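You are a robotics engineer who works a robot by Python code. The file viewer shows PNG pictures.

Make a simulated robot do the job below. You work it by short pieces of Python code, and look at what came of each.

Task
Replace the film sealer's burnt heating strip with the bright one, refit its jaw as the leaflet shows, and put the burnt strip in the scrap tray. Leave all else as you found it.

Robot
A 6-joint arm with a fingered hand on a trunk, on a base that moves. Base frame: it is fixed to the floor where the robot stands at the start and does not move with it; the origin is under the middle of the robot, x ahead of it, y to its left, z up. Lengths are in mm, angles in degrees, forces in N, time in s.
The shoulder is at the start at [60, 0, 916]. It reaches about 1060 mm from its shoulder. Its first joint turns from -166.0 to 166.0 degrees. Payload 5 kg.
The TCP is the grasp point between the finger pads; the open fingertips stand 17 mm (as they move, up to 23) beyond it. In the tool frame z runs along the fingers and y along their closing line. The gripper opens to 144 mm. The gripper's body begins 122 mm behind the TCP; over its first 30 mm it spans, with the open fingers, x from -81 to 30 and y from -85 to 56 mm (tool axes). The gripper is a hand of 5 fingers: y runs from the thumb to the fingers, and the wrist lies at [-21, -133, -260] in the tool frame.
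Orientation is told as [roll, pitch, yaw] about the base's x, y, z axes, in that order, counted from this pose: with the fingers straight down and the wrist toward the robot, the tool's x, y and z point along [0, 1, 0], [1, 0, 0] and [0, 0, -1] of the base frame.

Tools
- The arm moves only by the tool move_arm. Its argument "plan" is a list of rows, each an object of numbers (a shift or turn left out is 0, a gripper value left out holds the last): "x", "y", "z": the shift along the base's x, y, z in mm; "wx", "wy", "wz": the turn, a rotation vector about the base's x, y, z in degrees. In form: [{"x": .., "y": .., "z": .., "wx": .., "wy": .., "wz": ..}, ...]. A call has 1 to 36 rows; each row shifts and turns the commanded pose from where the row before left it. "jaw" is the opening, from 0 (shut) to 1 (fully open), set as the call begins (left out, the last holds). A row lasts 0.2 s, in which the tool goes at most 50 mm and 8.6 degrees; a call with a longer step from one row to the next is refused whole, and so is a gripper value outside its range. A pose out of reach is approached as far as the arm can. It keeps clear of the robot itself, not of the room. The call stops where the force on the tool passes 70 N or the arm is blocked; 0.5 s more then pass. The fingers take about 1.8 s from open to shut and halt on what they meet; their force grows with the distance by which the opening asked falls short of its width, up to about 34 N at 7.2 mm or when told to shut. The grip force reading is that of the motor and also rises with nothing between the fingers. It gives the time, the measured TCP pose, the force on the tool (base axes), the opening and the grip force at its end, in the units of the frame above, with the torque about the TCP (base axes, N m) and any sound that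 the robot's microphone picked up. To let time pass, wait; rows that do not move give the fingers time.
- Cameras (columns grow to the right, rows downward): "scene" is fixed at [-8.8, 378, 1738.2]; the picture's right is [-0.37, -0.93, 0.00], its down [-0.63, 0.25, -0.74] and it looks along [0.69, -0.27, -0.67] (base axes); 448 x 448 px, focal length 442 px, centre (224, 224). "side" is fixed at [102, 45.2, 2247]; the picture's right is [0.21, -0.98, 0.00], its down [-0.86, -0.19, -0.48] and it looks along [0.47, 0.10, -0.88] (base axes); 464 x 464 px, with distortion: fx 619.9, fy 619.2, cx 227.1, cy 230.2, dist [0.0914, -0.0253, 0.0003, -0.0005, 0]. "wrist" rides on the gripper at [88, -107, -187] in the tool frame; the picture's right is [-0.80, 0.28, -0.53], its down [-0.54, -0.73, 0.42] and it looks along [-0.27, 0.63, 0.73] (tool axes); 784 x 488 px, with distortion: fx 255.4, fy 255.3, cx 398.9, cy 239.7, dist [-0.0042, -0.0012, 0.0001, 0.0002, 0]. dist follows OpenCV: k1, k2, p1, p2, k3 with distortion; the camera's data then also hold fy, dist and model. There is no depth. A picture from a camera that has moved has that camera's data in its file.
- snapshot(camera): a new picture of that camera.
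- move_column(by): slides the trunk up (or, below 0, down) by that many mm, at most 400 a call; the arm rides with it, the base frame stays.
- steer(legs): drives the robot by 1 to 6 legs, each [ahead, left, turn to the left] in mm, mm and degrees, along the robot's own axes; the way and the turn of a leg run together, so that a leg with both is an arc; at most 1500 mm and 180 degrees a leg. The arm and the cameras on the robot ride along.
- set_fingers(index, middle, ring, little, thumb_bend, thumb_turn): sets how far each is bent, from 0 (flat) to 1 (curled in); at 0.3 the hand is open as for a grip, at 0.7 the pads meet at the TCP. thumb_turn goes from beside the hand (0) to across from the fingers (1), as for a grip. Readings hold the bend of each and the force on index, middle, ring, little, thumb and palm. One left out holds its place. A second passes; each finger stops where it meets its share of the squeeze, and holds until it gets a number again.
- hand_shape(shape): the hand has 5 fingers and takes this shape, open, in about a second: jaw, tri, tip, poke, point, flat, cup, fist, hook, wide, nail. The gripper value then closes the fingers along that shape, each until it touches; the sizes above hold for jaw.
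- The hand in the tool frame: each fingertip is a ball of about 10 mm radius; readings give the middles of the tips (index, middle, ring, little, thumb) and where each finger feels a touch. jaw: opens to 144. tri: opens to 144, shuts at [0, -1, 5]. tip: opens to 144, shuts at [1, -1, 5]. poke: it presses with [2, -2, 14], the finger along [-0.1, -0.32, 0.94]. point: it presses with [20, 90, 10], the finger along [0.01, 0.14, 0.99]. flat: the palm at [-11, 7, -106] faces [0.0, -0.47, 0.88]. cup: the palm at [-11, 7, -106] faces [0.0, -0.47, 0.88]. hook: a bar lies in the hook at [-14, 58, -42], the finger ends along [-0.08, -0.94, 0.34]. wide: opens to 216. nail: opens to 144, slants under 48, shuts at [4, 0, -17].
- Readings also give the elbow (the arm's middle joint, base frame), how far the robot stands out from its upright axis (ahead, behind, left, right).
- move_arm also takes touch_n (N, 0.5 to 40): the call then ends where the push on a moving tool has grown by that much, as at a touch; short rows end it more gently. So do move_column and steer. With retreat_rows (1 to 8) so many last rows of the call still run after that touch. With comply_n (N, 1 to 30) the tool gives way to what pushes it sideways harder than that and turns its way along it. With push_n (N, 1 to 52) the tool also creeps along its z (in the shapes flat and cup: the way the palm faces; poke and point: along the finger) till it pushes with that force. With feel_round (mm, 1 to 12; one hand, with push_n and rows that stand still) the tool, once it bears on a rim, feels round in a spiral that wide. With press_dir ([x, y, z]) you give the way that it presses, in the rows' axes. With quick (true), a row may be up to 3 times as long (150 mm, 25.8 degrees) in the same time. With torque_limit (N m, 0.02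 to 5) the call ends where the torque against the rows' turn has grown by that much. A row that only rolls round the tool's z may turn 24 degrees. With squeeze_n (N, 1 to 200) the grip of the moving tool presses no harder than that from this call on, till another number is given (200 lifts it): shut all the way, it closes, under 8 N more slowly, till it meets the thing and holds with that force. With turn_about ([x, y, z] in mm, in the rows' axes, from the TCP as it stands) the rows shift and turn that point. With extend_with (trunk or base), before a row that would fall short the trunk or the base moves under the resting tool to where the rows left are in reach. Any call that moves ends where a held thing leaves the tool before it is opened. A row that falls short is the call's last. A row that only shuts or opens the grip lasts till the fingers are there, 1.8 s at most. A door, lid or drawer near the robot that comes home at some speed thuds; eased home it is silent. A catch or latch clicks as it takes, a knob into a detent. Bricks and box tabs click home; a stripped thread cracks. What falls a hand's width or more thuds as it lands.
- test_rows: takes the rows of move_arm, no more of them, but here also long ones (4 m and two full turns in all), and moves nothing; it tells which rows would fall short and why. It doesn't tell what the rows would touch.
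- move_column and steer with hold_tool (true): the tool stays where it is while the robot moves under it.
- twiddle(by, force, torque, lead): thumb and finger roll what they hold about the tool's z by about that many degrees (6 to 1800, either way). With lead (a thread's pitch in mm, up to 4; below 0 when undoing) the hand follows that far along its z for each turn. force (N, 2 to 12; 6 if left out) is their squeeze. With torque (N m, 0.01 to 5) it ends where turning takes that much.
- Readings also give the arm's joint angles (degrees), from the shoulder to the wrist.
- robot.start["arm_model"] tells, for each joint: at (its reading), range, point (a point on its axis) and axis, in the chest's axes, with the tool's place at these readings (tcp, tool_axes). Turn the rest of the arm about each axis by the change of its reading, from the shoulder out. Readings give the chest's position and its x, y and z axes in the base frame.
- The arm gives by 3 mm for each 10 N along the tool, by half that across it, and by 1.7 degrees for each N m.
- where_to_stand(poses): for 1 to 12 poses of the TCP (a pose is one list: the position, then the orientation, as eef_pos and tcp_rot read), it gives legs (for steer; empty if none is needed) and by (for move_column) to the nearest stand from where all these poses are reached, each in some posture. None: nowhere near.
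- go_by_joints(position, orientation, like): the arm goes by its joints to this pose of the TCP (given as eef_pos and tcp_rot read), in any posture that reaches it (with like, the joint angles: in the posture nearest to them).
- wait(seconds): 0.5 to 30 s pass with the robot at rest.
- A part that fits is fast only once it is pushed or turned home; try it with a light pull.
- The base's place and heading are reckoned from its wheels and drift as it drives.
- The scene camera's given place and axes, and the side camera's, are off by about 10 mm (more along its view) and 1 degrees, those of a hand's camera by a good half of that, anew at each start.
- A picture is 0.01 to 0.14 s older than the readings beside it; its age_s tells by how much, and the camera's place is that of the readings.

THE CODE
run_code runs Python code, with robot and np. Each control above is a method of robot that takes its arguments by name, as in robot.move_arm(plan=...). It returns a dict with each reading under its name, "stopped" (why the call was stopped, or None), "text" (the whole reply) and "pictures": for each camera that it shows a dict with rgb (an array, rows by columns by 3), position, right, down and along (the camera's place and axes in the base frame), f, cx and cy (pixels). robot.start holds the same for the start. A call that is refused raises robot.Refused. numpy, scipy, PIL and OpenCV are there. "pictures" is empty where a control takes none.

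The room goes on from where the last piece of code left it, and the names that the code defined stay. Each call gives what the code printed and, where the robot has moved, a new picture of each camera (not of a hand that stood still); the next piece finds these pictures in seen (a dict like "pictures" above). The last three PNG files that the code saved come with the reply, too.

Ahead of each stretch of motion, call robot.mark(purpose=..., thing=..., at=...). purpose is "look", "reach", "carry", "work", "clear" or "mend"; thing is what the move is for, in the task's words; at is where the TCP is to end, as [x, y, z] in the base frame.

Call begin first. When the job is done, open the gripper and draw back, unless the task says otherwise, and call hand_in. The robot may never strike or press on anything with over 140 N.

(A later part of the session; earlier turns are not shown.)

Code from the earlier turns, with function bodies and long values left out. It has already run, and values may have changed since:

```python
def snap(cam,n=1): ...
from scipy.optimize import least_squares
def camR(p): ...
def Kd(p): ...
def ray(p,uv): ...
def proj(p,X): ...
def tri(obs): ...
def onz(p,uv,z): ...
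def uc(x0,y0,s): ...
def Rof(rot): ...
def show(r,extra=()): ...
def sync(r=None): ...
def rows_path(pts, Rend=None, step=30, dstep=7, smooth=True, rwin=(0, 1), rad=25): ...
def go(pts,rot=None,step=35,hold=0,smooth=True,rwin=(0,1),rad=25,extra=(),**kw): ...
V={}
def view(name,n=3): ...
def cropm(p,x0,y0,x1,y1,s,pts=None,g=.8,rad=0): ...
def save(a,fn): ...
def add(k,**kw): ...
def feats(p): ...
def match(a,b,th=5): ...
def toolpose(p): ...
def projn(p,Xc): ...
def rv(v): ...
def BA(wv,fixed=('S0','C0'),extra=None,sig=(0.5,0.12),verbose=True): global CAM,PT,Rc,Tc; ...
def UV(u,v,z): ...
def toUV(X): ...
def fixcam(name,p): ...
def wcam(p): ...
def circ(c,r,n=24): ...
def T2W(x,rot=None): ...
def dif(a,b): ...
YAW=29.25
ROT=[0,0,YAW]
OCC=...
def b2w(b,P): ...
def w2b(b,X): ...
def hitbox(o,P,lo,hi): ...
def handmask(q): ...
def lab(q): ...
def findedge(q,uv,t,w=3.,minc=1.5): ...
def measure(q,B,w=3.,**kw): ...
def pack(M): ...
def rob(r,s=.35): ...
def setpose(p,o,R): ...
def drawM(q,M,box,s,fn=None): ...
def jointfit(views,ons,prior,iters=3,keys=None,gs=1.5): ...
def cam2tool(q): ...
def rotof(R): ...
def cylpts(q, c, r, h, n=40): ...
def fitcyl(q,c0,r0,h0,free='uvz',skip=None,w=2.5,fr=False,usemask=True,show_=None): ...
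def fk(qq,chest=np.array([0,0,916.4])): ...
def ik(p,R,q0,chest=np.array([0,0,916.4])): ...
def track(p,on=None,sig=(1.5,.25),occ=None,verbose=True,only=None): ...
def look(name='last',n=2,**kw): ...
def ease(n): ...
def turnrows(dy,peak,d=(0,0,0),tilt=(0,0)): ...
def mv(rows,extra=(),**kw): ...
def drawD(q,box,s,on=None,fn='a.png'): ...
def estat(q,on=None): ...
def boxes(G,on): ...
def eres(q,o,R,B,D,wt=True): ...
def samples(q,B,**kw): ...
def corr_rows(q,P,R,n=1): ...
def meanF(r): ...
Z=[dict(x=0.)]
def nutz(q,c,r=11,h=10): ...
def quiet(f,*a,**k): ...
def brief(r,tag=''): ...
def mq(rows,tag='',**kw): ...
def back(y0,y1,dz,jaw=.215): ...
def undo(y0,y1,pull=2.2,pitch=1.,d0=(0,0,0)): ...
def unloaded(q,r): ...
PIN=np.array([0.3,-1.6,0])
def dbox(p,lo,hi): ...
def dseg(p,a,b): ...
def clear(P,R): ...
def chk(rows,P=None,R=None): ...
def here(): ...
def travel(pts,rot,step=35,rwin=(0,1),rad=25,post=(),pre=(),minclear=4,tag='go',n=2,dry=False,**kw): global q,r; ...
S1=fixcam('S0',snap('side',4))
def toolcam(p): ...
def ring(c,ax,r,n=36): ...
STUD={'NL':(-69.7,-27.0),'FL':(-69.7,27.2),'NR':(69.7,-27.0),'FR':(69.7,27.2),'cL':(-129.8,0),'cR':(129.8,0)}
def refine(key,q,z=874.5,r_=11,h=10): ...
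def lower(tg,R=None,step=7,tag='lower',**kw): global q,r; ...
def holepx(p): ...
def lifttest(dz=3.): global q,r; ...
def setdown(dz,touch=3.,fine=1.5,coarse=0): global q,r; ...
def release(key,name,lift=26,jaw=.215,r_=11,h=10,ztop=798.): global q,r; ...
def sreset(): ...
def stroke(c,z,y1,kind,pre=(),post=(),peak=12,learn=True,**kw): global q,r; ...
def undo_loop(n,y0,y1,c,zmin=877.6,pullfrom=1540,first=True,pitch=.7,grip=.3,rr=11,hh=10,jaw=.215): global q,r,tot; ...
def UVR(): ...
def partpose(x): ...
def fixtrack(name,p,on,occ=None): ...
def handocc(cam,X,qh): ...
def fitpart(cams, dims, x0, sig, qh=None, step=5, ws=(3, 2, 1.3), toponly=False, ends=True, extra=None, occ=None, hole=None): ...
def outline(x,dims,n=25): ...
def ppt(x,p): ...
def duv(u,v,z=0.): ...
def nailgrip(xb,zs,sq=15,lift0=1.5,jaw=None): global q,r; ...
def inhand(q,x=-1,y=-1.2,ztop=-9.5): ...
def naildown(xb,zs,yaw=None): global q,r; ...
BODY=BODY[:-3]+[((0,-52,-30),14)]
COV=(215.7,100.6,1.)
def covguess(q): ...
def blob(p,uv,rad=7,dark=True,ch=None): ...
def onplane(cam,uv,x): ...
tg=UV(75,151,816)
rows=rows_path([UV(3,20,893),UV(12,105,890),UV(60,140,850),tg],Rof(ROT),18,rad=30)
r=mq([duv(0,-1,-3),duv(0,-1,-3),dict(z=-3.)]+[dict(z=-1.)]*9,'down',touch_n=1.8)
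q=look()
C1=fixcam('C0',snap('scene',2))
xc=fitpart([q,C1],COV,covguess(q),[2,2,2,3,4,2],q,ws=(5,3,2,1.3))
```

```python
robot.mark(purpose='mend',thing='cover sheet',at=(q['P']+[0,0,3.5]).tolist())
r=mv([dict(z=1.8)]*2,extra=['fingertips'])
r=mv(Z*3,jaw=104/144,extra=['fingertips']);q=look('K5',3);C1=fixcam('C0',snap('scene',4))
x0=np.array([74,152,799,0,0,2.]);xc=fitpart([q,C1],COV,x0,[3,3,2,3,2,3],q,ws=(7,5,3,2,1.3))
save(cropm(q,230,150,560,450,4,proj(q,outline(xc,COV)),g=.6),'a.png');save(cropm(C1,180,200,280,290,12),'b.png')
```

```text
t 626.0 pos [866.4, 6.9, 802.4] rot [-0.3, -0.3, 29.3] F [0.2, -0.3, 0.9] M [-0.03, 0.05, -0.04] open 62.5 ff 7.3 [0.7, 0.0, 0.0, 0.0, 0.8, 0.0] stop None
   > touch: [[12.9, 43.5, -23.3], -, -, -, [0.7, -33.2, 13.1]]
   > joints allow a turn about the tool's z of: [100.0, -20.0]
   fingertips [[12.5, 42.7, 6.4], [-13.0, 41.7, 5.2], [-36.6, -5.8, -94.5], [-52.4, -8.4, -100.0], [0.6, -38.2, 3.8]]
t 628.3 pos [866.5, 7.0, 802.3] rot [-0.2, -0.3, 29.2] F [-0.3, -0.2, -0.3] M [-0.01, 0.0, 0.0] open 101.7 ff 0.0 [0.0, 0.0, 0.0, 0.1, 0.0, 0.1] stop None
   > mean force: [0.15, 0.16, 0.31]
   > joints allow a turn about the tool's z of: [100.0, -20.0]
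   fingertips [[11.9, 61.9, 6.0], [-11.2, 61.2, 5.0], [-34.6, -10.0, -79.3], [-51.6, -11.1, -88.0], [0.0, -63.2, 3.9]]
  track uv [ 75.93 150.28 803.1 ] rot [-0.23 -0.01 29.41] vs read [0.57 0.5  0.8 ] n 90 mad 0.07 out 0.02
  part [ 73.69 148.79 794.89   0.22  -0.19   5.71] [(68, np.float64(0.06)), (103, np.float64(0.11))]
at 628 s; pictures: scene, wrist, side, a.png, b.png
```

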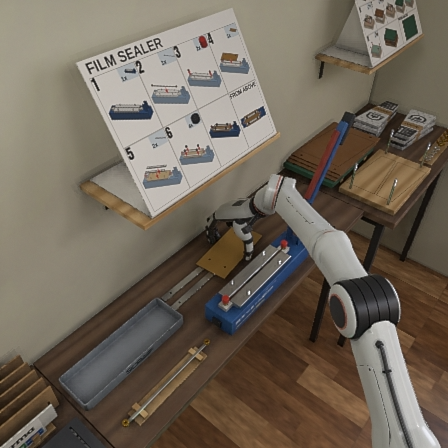

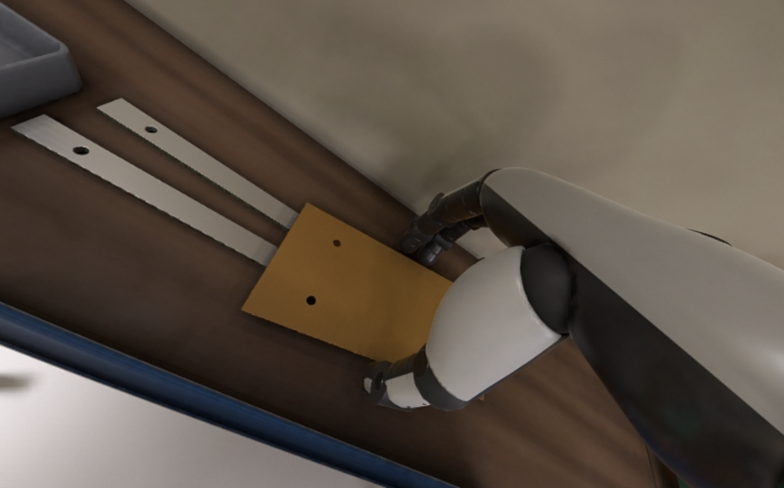

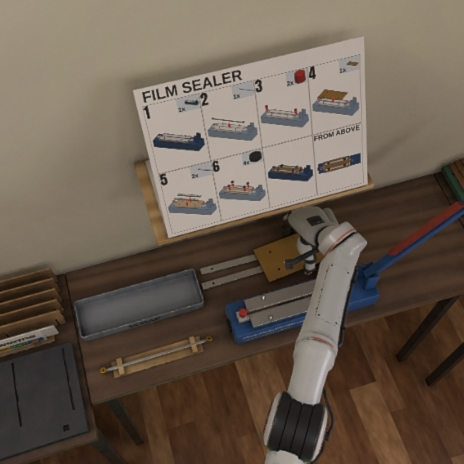

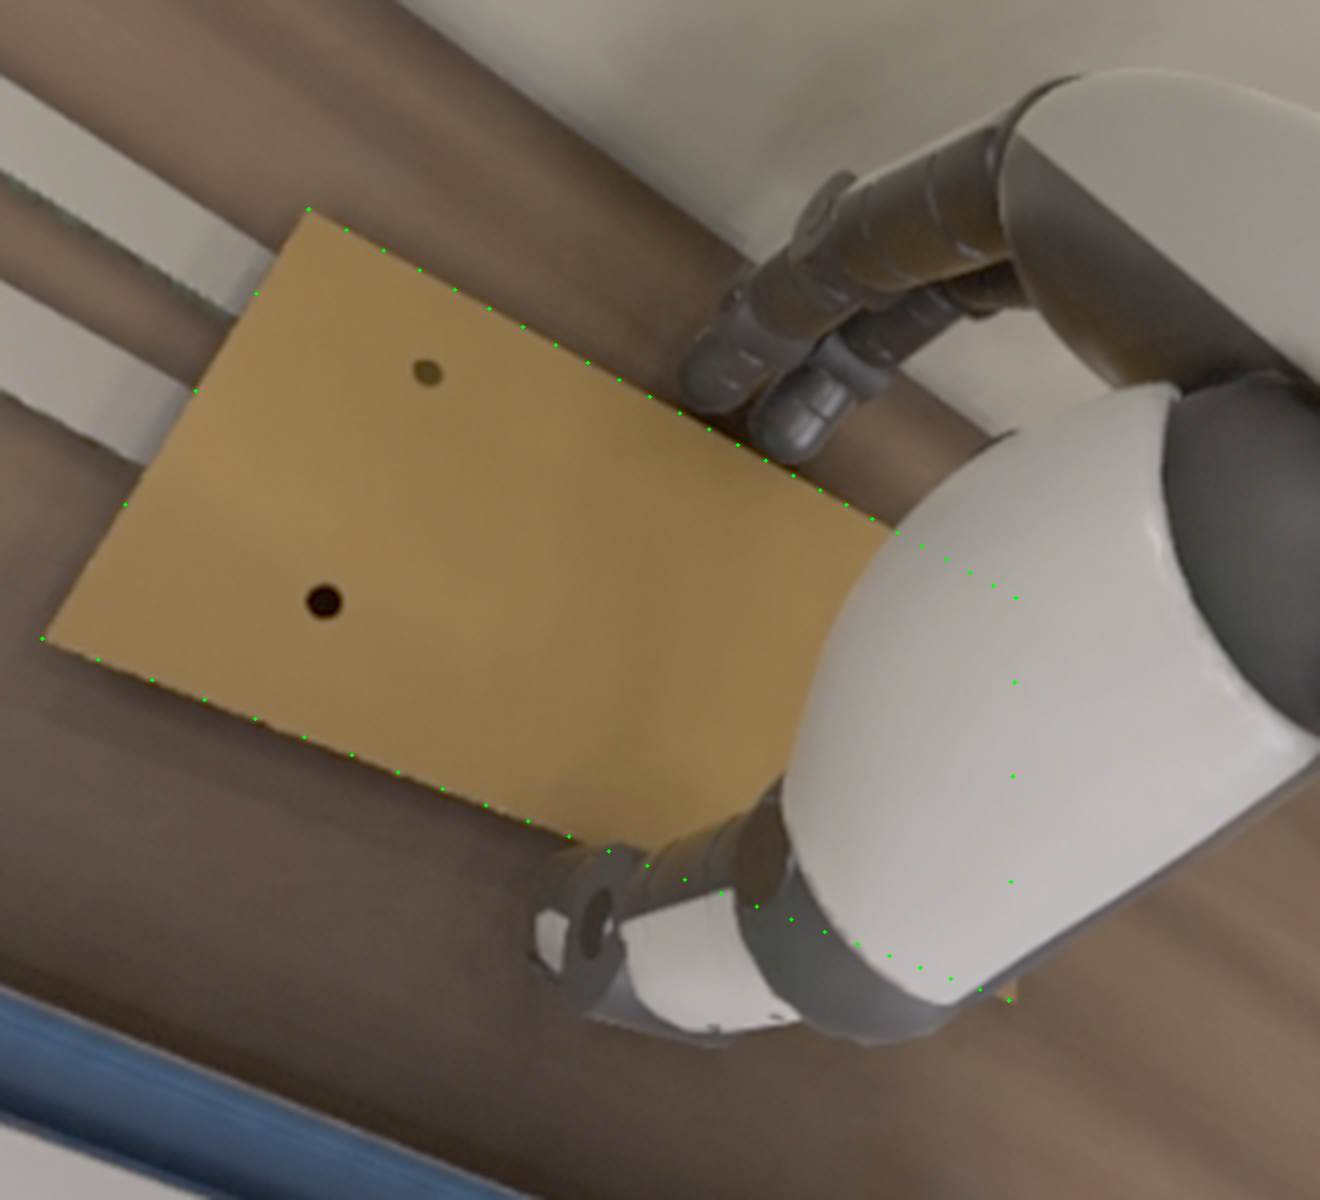

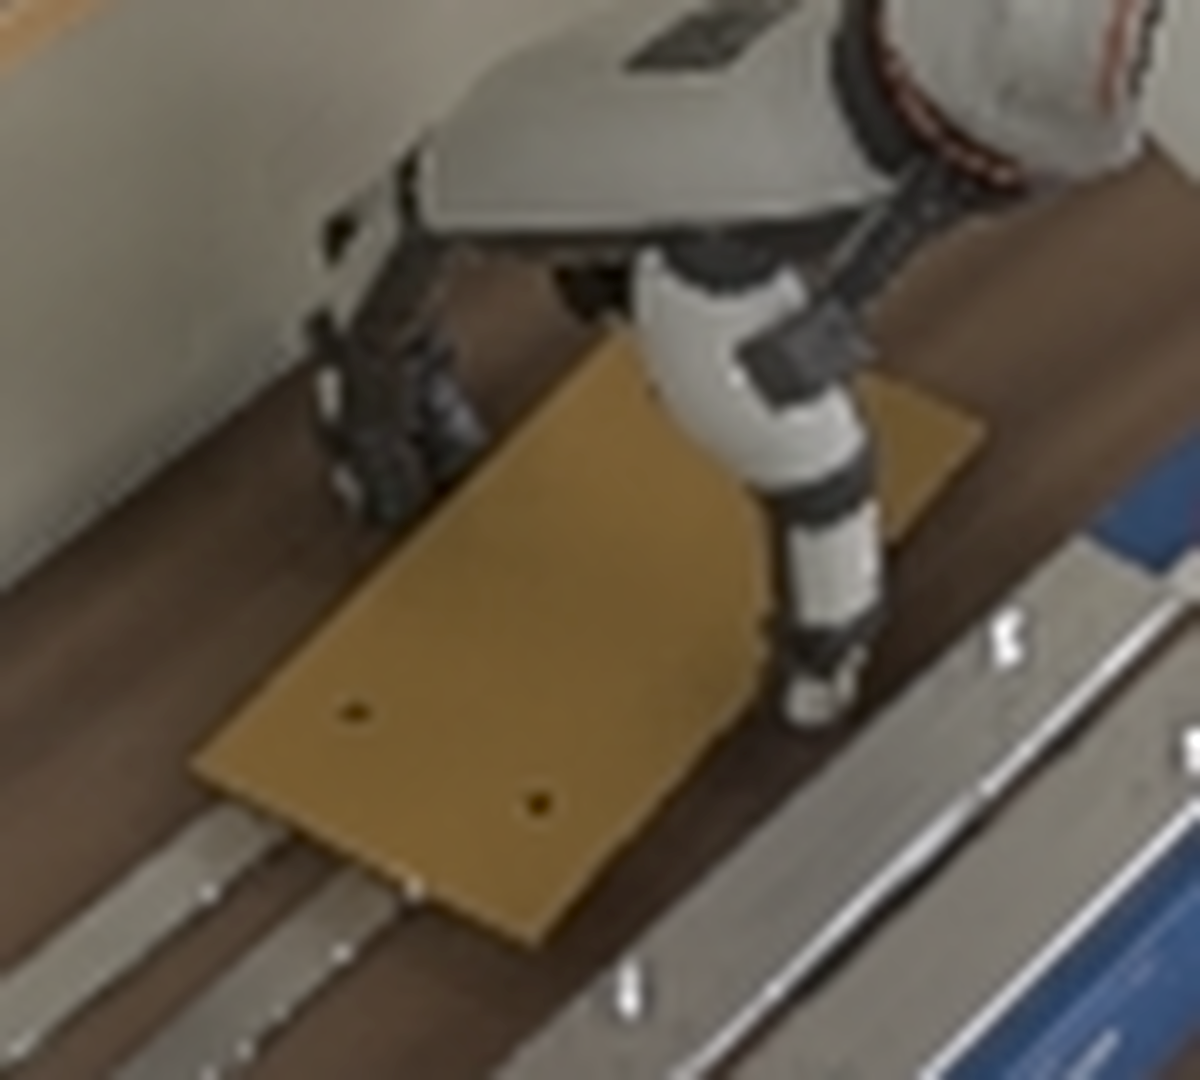

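```python
COVP=xc.copy()
def multicyl(cams,c0,r0=11,h0=10,**kw):
    out=[]
    for z in np.arange(c0[2]-6,c0[2]+4.1,2):
        P=np.array([toUV(fitcyl(cm,UV(c0[0],c0[1],z),r0,h0,'uv',w=3.5,**kw)[0][:3])[:2] for cm in cams]);out.append((z,P.mean(0),P.std(0)))
        print(out[-1])
multicyl([CAM[k] for k in('T1','T2','T4','B1','B4','B6','B7')],(21.5,130,796))
ims=[]
for v,key in (('W3','NR'),('W6','FR'),('W6','NR'),('T1','FR')):
    cm=CAM[v];c_=proj(cm,UV(*STUD[key],867)).astype(int);pts=np.vstack([circ(UV(*STUD[key],858.3),3.3,10),circ(UV(*STUD[key],864.5),11,16)])
    ims.append(np.vstack([cropm(cm,c_[0]-18,c_[1]-18,c_[0]+18,c_[1]+18,10,g=.55),cropm(cm,c_[0]-18,c_[1]-18,c_[0]+18,c_[1]+18,10,proj(cm,pts),g=.55)]))
save(np.hstack(ims),'a.png')
```

```text
(np.float64(790.0), array([ 23.32, 132.73]), array([1.23, 1.77]))
(np.float64(792.0), array([ 22.81, 131.54]), array([0.84, 1.07]))
(np.float64(794.0), array([ 22.3 , 130.36]), array([0.48, 0.44]))
(np.float64(796.0), array([ 21.79, 129.17]), array([0.16, 0.54]))
(np.float64(798.0), array([ 21.29, 127.97]), array([0.32, 1.19]))
(np.float64(800.0), array([ 20.79, 126.78]), array([0.66, 1.88]))
at 628 s; pictures: a.png
```

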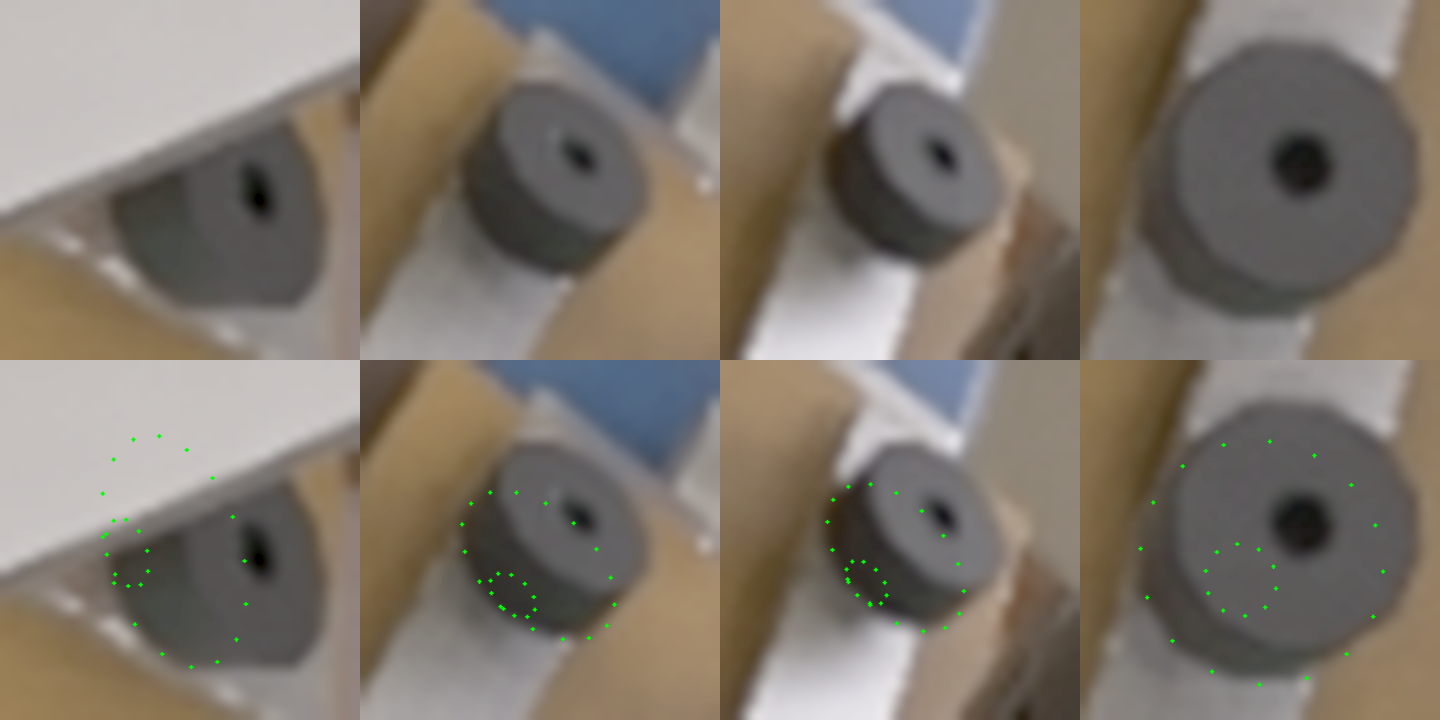

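```python
OCC.pop('held');OCC['pcover']=([-42,88,790],[190,210,796])
robot.mark(purpose='clear',thing='cover sheet',at=(q['P']+[0,0,30]).tolist())
r=mq([dict(z=4.),dict(z=11.),dict(z=15.)],'release',jaw=108/144);q=look(verbose=False)
tg=UV(-129.8,1.4,915)
robot.mark(purpose='reach',thing='left red cap',at=UV(-129.8,1.4,876).tolist())
travel([UV(60,138,862),UV(20,100,905),UV(-100,15,918),tg],ROT,step=34,n=4,rad=35)
CAM['R1']=q;V['R1']=V['last']
C1=fixcam('C0',snap('scene',4));S1=fixcam('S0',snap('side',4))
save(cropm(q,330,270,640,470,4.5,g=.7),'a.png');save(cropm(C1,205,230,305,320,12),'b.png');save(cropm(S1,225,265,365,345,10),'c.png')
```

```text
release t 629.4 uv [ 76.38 150.88 831.8 ] [-0.3, -0.3, 29.2] F [ 0.3 -0.4 -0.7] M [-0.01, -0.01, -0.01] open 105.3 None []
rows 13 clear {'shelf': 11, 'leaf': 32, 'jaw': 32}
go t 632.4 uv [-130.57   -1.31  915.6 ] [0.3, -0.1, 29.0] F [ 0.7 -1.1 -0.4] M [-0.01, -0.01, -0.01] open 105.3 None []
  track uv [-131.26   -0.76  914.48] rot [ 0.29 -0.2  29.18] vs read [ 0.15  0.87 -1.12] n 255 mad 0.12 out 0.05
      err [-2.59  0.22 -0.52]
at 632 s; pictures: scene, wrist, side, a.png, b.png, c.png
```

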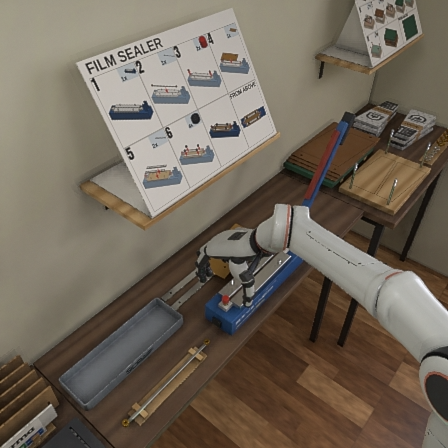

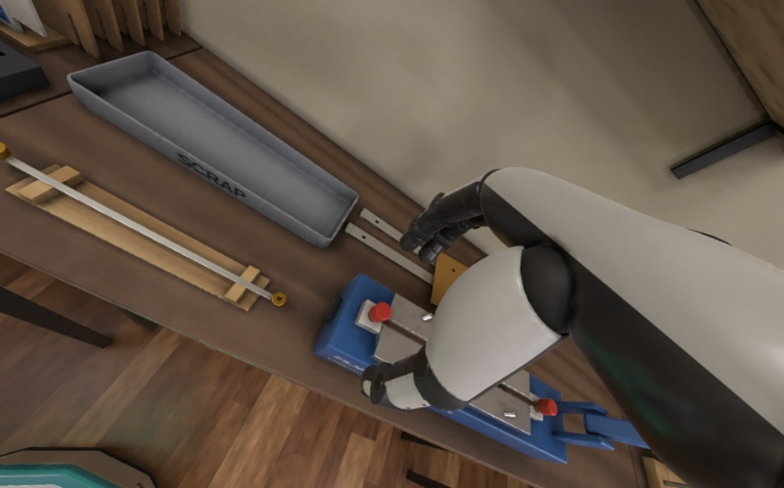

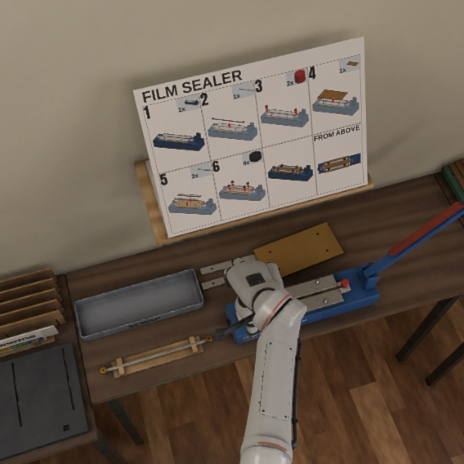

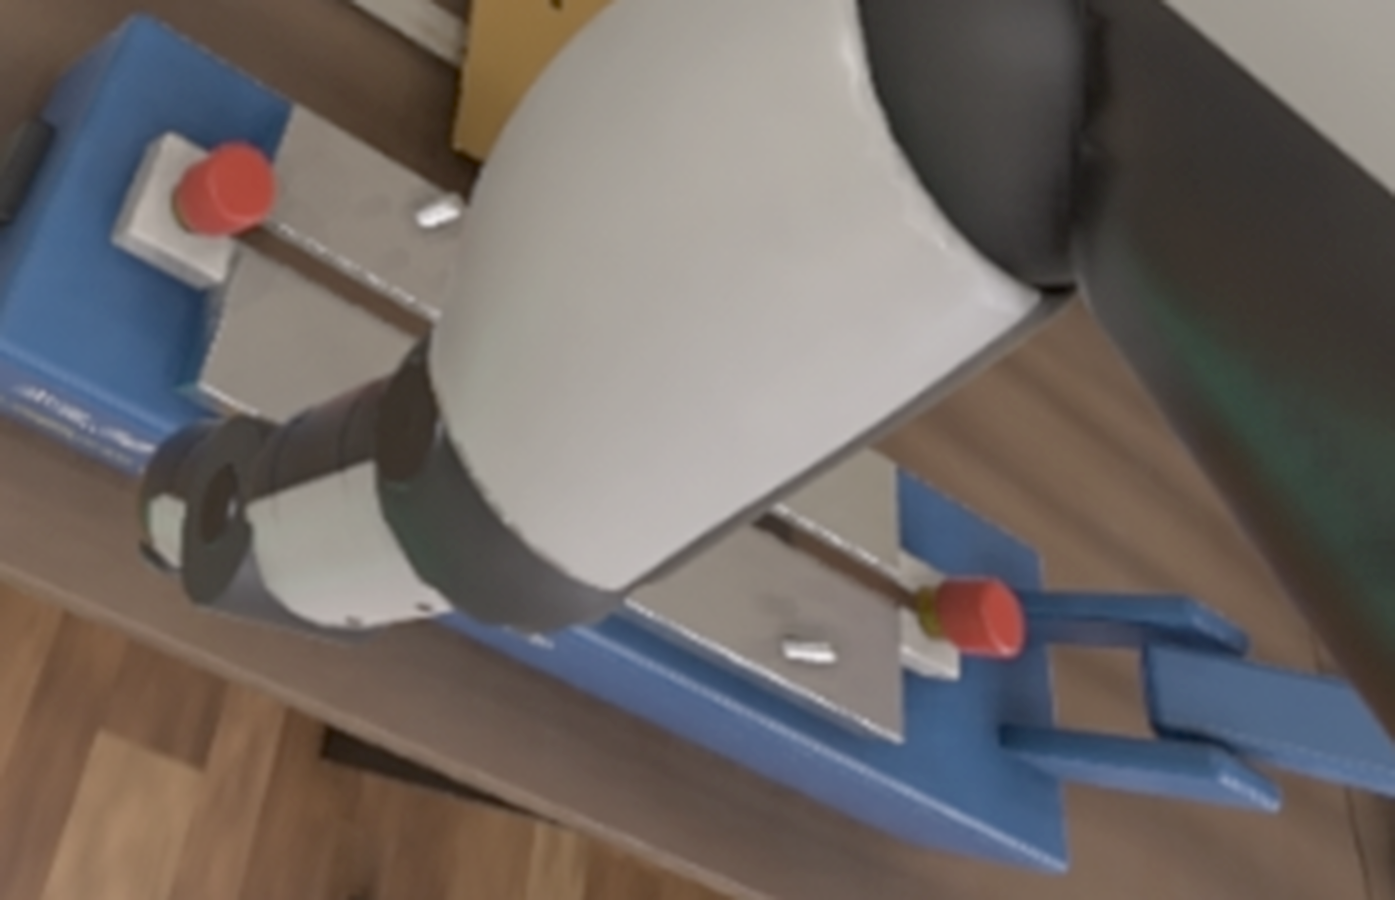

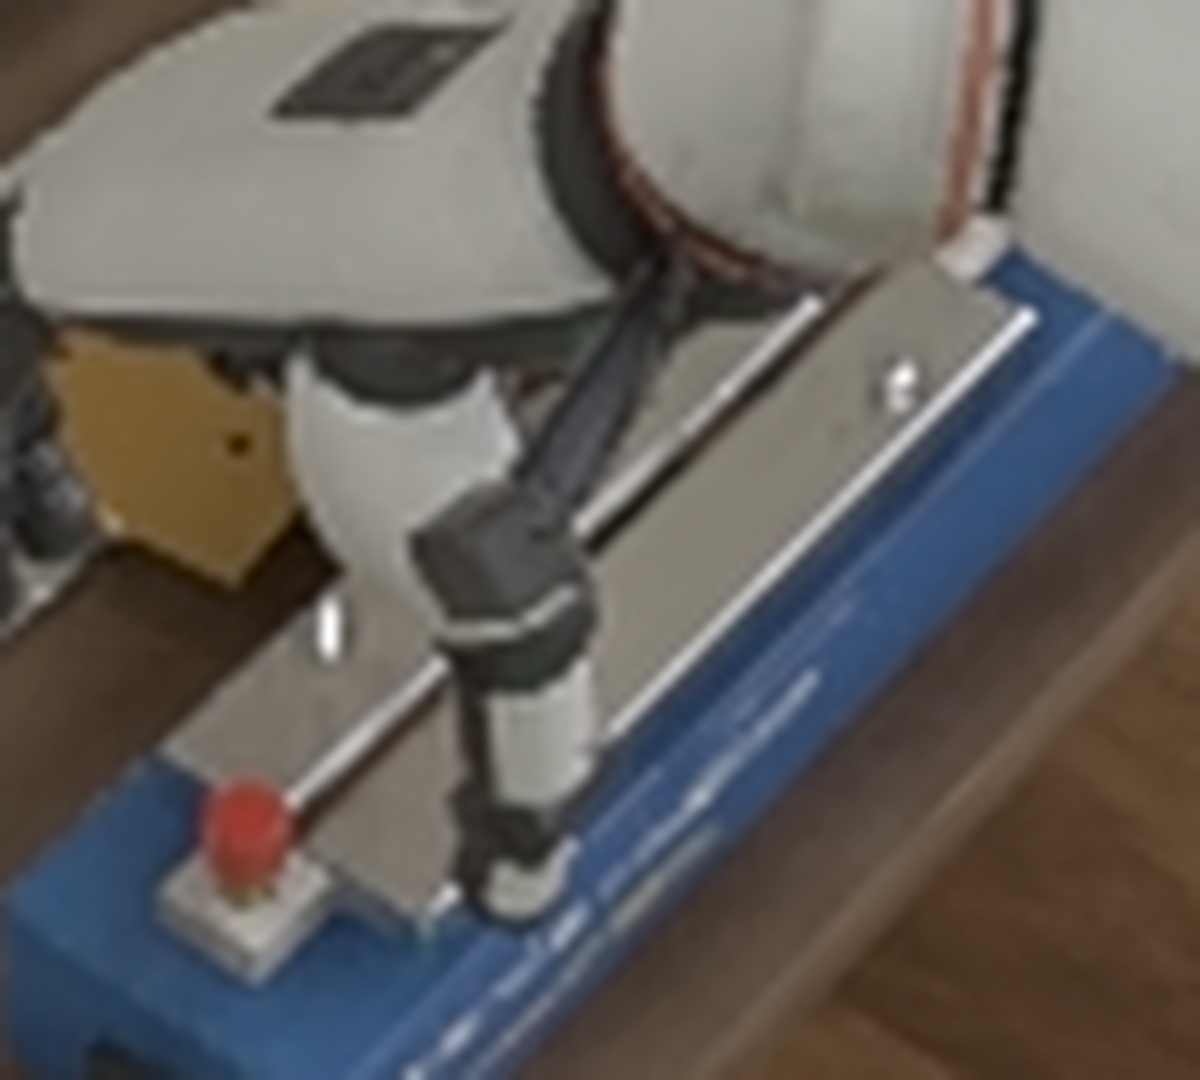

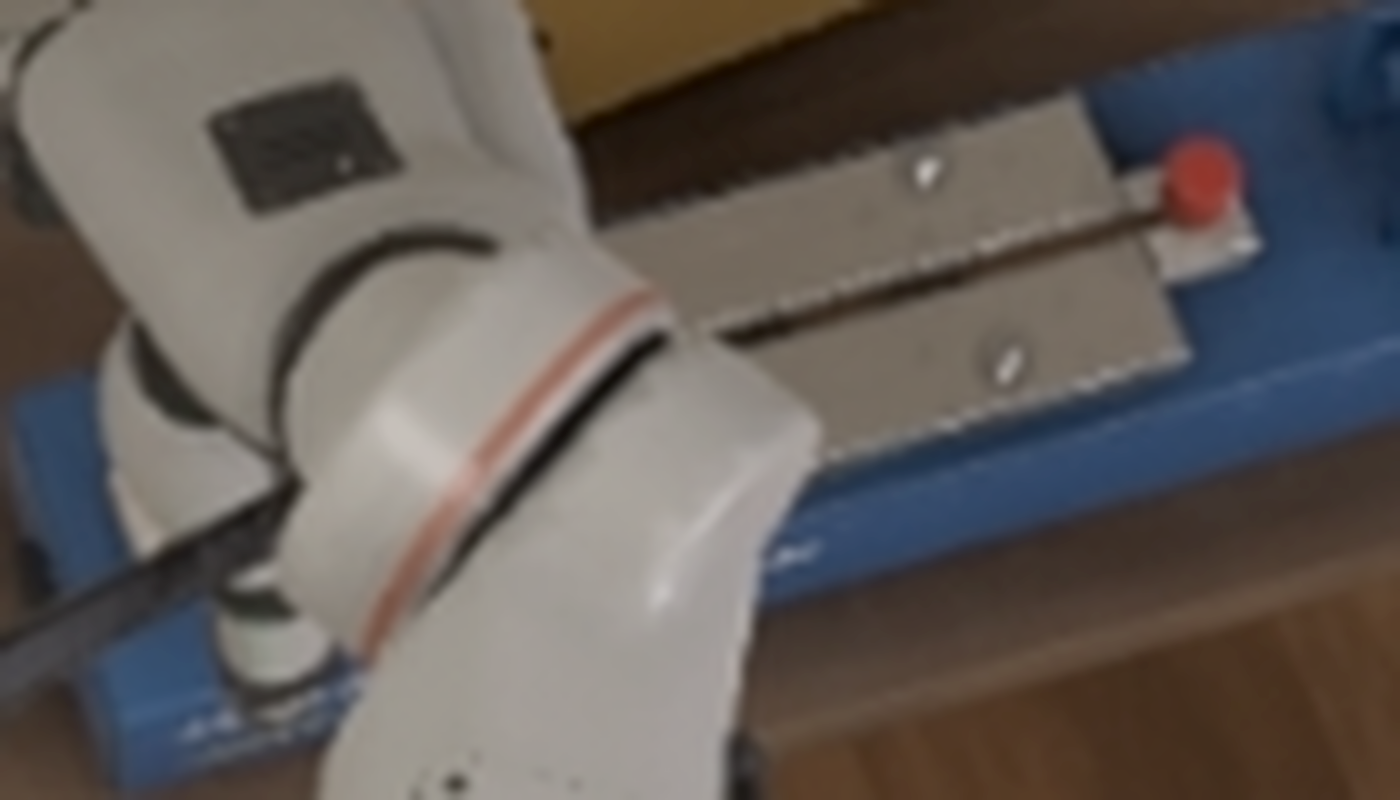

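```python
def multifit(cams,c0,r0,h0,skip=None,usemask=True,sig=(3,3,3,1.5,4),w=2.5):
    x=np.r_[c0,r0,h0].astype(float);x0=x.copy()
    for it in range(3):
        obs=[]
        for cm in cams:
            o=cm['position'];R=camR(cm);nr,front=cylpts(cm,x[:3],x[3],x[4]);X=x[:3]+x[3]*nr-np.outer(front*x[4],[0,0,1]);uv=projn(cm,(X-o)@R);t=projn(cm,(X+np.cross([0,0,1],nr)*.1-o)@R)-uv;t/=np.linalg.norm(t,axis=1)[:,None];hk=handmask(cm)
            mm=[(i,findedge(cm,uv[i],t[i],w if it==0 else 1.5,2.)) for i in range(len(X)) if 6<uv[i,0]<777 and 6<uv[i,1]<481 and not(usemask and hk[int(uv[i,1]),int(uv[i,0])]) and not(skip and skip(nr[i],front[i]))]
            mm=[m for m in mm if m[1]];I=[m[0] for m in mm]
            if I: obs.append((cm,nr[I],front[I],np.array([m[1][0] for m in mm]),np.array([m[1][1] for m in mm])))
        res=lambda x:[((projn(cm,(x[:3]+x[3]*nr-np.outer(fr*x[4],[0,0,1])-cm['position'])@camR(cm))-U)*N).sum(1) for cm,nr,fr,U,N in obs]
        x=least_squares(lambda x:np.concatenate([rob(e,.3) for e in res(x)]+[(x-x0)/sig]),x,method='lm').x
    print(toUV(x[:3]),x[3:],[(len(e),np.median(np.abs(e)).round(2)) for e in res(x)]);return x
CAM['W3t']=track(V['W3'],on={'cover'},verbose=False);CAM['W6t']=track(V['W6'],on={'cover'},verbose=False)
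xL=multifit([CAM[k] for k in('W3t','W6t','T3','N1','B6','K1','R1')],UV(-129.8,0,876.2),9,14)
xR=multifit([CAM[k] for k in('W3t','W6t','T3','T1','R1')],UV(129.8,0,876.2),9,14)
xE=multifit([CAM[k] for k in('W3t','B6','K1','R1','N1','W4','B9')],UV(-220.2,-14.2,804.2),7.5,7,skip=lambda n,f:(n@UVR())[0]<-.6)
ims=[]
for v,x in (('W3t',xL),('T3',xR),('R1',xR),('W4',xE),('K1',xE)):
    cm=CAM[v];c_=proj(cm,x[:3]-[0,0,x[4]*.6]).astype(int);pts=np.vstack([circ(x[:3],x[3],14),circ(x[:3]-[0,0,x[4]],x[3],14)])
    ims.append(np.vstack([cropm(cm,c_[0]-20,c_[1]-20,c_[0]+20,c_[1]+20,8,g=.6),cropm(cm,c_[0]-20,c_[1]-20,c_[0]+20,c_[1]+20,8,proj(cm,pts),g=.6)]))
save(np.hstack(ims),'a.png')
```

```text
[-129.79    0.37  874.7 ] [ 8.72 14.08] [(40, np.float64(0.11)), (40, np.float64(0.18)), (40, np.float64(0.25)), (40, np.float64(0.29)), (40, np.float64(0.27)), (40, np.float64(0.23)), (37, np.float64(0.28))]
[130.88   0.55 874.43] [ 8.68 14.04] [(34, np.float64(0.26)), (40, np.float64(0.22)), (40, np.float64(0.18)), (40, np.float64(0.18)), (40, np.float64(0.48))]
[-219.63  -13.78  804.93] [5.94 9.11] [(21, np.float64(0.34)), (26, np.float64(0.25)), (24, np.float64(0.17)), (28, np.float64(0.22)), (18, np.float64(0.1)), (21, np.float64(0.37)), (10, np.float64(0.07))]
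at 632 s; pictures: a.png
```

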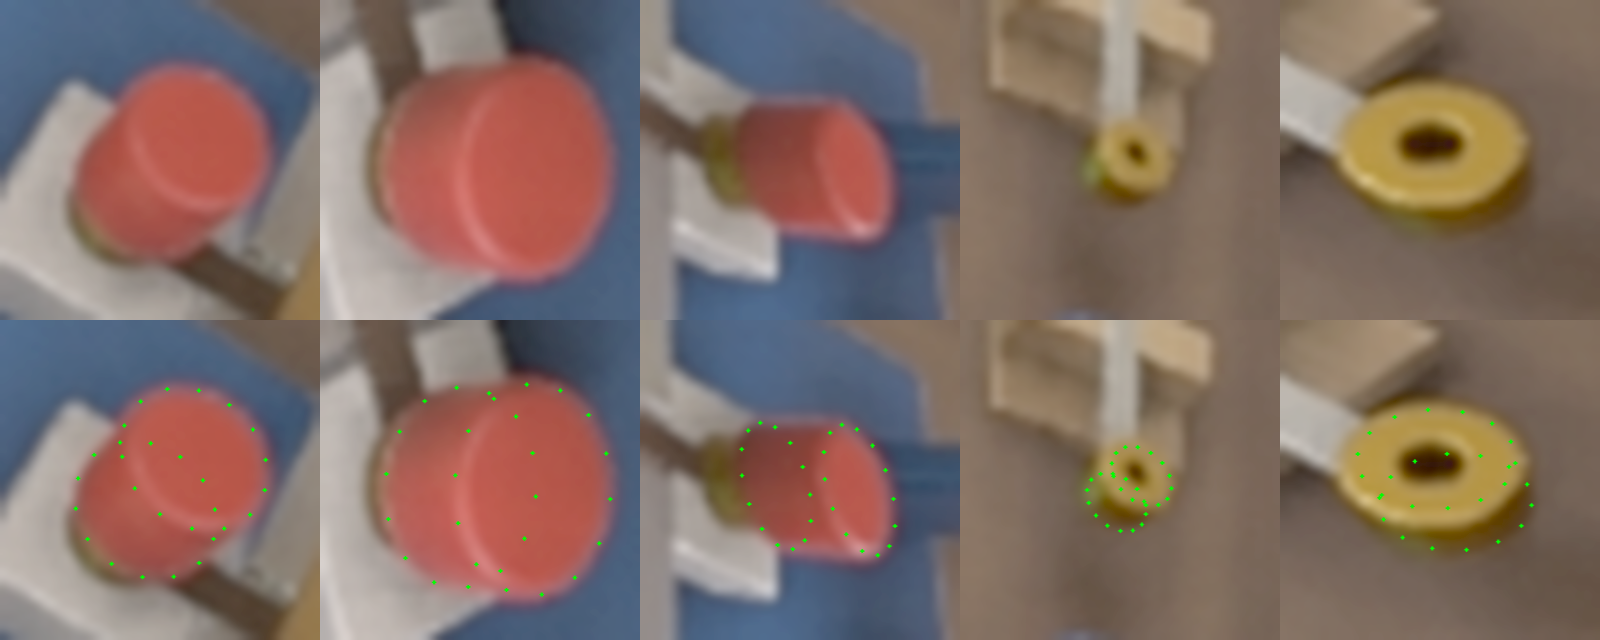

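```python
STUD.update(cL=(-129.8,0.4),cR=(130.6,0.5))
r=show(robot.hand_shape(shape='tip'))
tg=UV(*STUD['cL'],890)-T2W(PIN)
here();r=mq(rows_path([tg],Rof(ROT),6)+Z,'reach',jaw=28/144);q=look()
lower(UV(*STUD['cL'],873)-T2W(PIN),Rof(ROT),touch_n=4)
robot.mark(purpose='work',thing='left red cap',at=(q['P']+[0,0,8]).tolist())
r=mv(Z*2,jaw=0,squeeze_n=18);q=look('R2',2)
r=mv([dict(z=1.5)]*4+Z*2,touch_n=12);q=look('R3',2)
save(np.hstack([cropm(CAM[k],360,260,440,350,8,g=.6) for k in('R2','R3')]),'a.png')
```

```text
t 633.3 pos [634.2, 113.4, 915.7] rot [0.3, 0.0, 29.0] F [-0.1, 0.1, -0.4] M [-0.01, 0.02, -0.01] open 129.3 ff 0.1 [0.1, 0.0, 0.1, 0.1, 0.0, 0.0] stop None
reach t 635.7 uv [-130.96    2.92  891.2 ] [0.0, 0.4, 29.1] F [-0.8  0.3  0. ] M [-0.03, -0.01, 0.0] open 32.6 None []
  track uv [-129.83    2.91  890.39] rot [ 0.14  0.29 29.19] vs read [ 0.54 -0.98 -0.81] n 255 mad 0.13 out 0.05
lower t 636.9 uv [-129.67    1.74  873.7 ] [-0.2, -0.1, 29.1] F [0.6 0.6 1. ] M [0.0, 0.02, 0.01] open 27.1 None []
      err [-0.45  0.75  0.  ]
t 638.6 pos [636.9, 114.4, 874.0] rot [-0.2, -0.1, 29.1] F [-0.5, 1.2, -0.4] M [0.02, -0.03, -0.04] open 11.9 ff 8.0 [7.8, 0.0, 0.0, 0.1, 8.2, 0.0] stop None
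   > mean force: [-0.06, 0.41, 0.07]
   > touch: [[0.6, 7.9, 5.0], -, -, -, [-1.0, -10.1, 3.4]]
   > joints allow a turn about the tool's z of: [10.0, -100.0]
  track uv [-130.61    1.95  873.3 ] rot [-0.16 -0.25 29.24] vs read [-0.17  0.83 -0.7 ] n 282 mad 0.11 out 0.05
t 640.1 pos [636.9, 114.2, 879.3] rot [-0.2, -0.2, 29.1] F [-0.4, 1.2, 1.0] M [0.02, -0.01, 0.0] open 12.2 ff 8.4 [7.8, 0.1, 0.0, 0.0, 7.6, 0.0] stop None
   > mean force: [-0.42, 0.49, 0.41]
   > touch: [[-1.2, 8.7, 4.6], -, -, -, [-1.9, -9.6, 4.5]]
   > joints allow a turn about the tool's z of: [10.0, -90.0]
   > heard: pop
  track uv [-130.07    1.63  879.73] rot [-0.13 -0.31 29.22] vs read [-0.19  0.4   0.43] n 278 mad 0.11 out 0.05
at 640 s; pictures: scene, wrist, side, a.png
```

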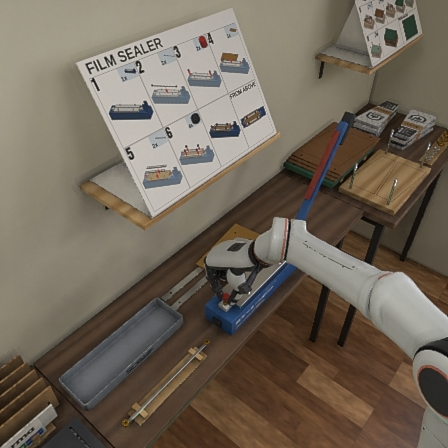

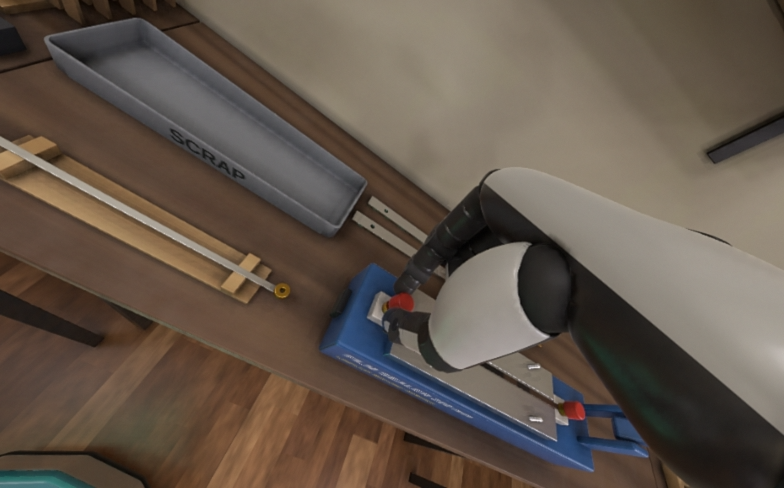

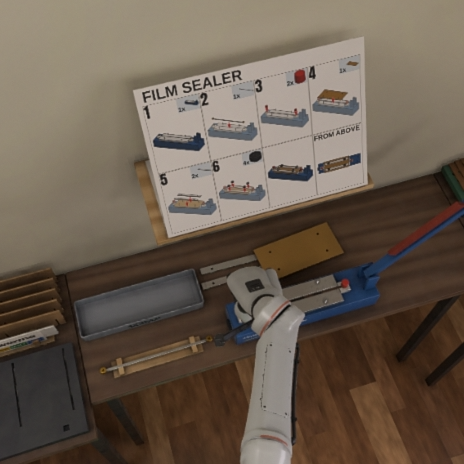

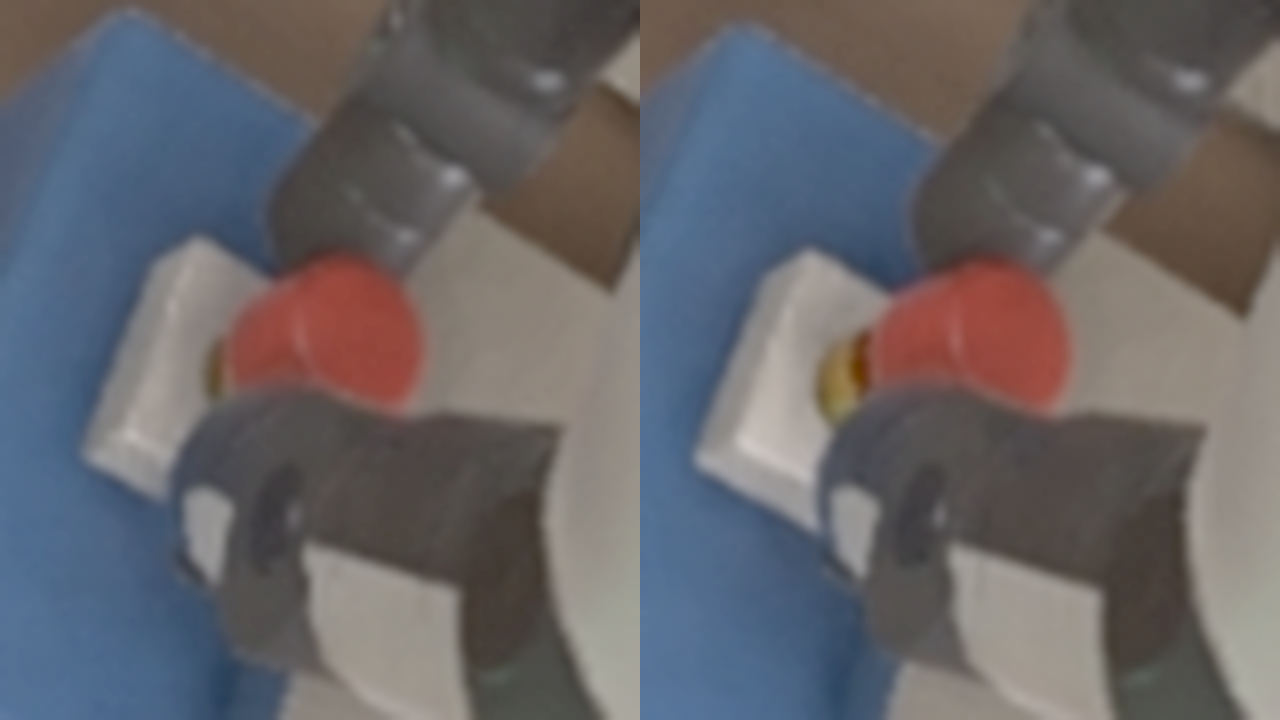

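```python
q=look('cap0',3)
print(toUV(q['P']),rotof(q['Rt']))
save(cropm(q,0,0,784,488,2,g=.6),'a.png')
C1=fixcam('C0',snap('scene',4));S1=fixcam('S0',snap('side',4))
save(cropm(C1,40,90,400,330,4,g=.7),'b.png')
save(cropm(S1,40,60,420,320,4,g=.7),'c.png')
print(BODY)
```

```text
track uv [-130.06    1.62  879.75] rot [-0.13 -0.31 29.22] vs read [-0.19  0.38  0.45] n 280 mad 0.1 out 0.05
[-130.06    1.62  879.75] [-0.13 -0.31 29.22]
[((-21, -133, -260), 65), ((-21, -91, -204), 42), ((88, -107, -187), 25), ((-21, -30, -150), 45), ((-21, 15, -115), 45), ((-55, 15, -105), 32), ((-55, -30, -140), 32), ((5, -55, -90), 28), ((0, -48, -40), 16), ((-50, 20, -75), 25), ((-15, 25, -65), 22), ((3, 52, -50), 14), ((0, -52, -30), 14)]
at 640 s; pictures: a.png, b.png, c.png
```

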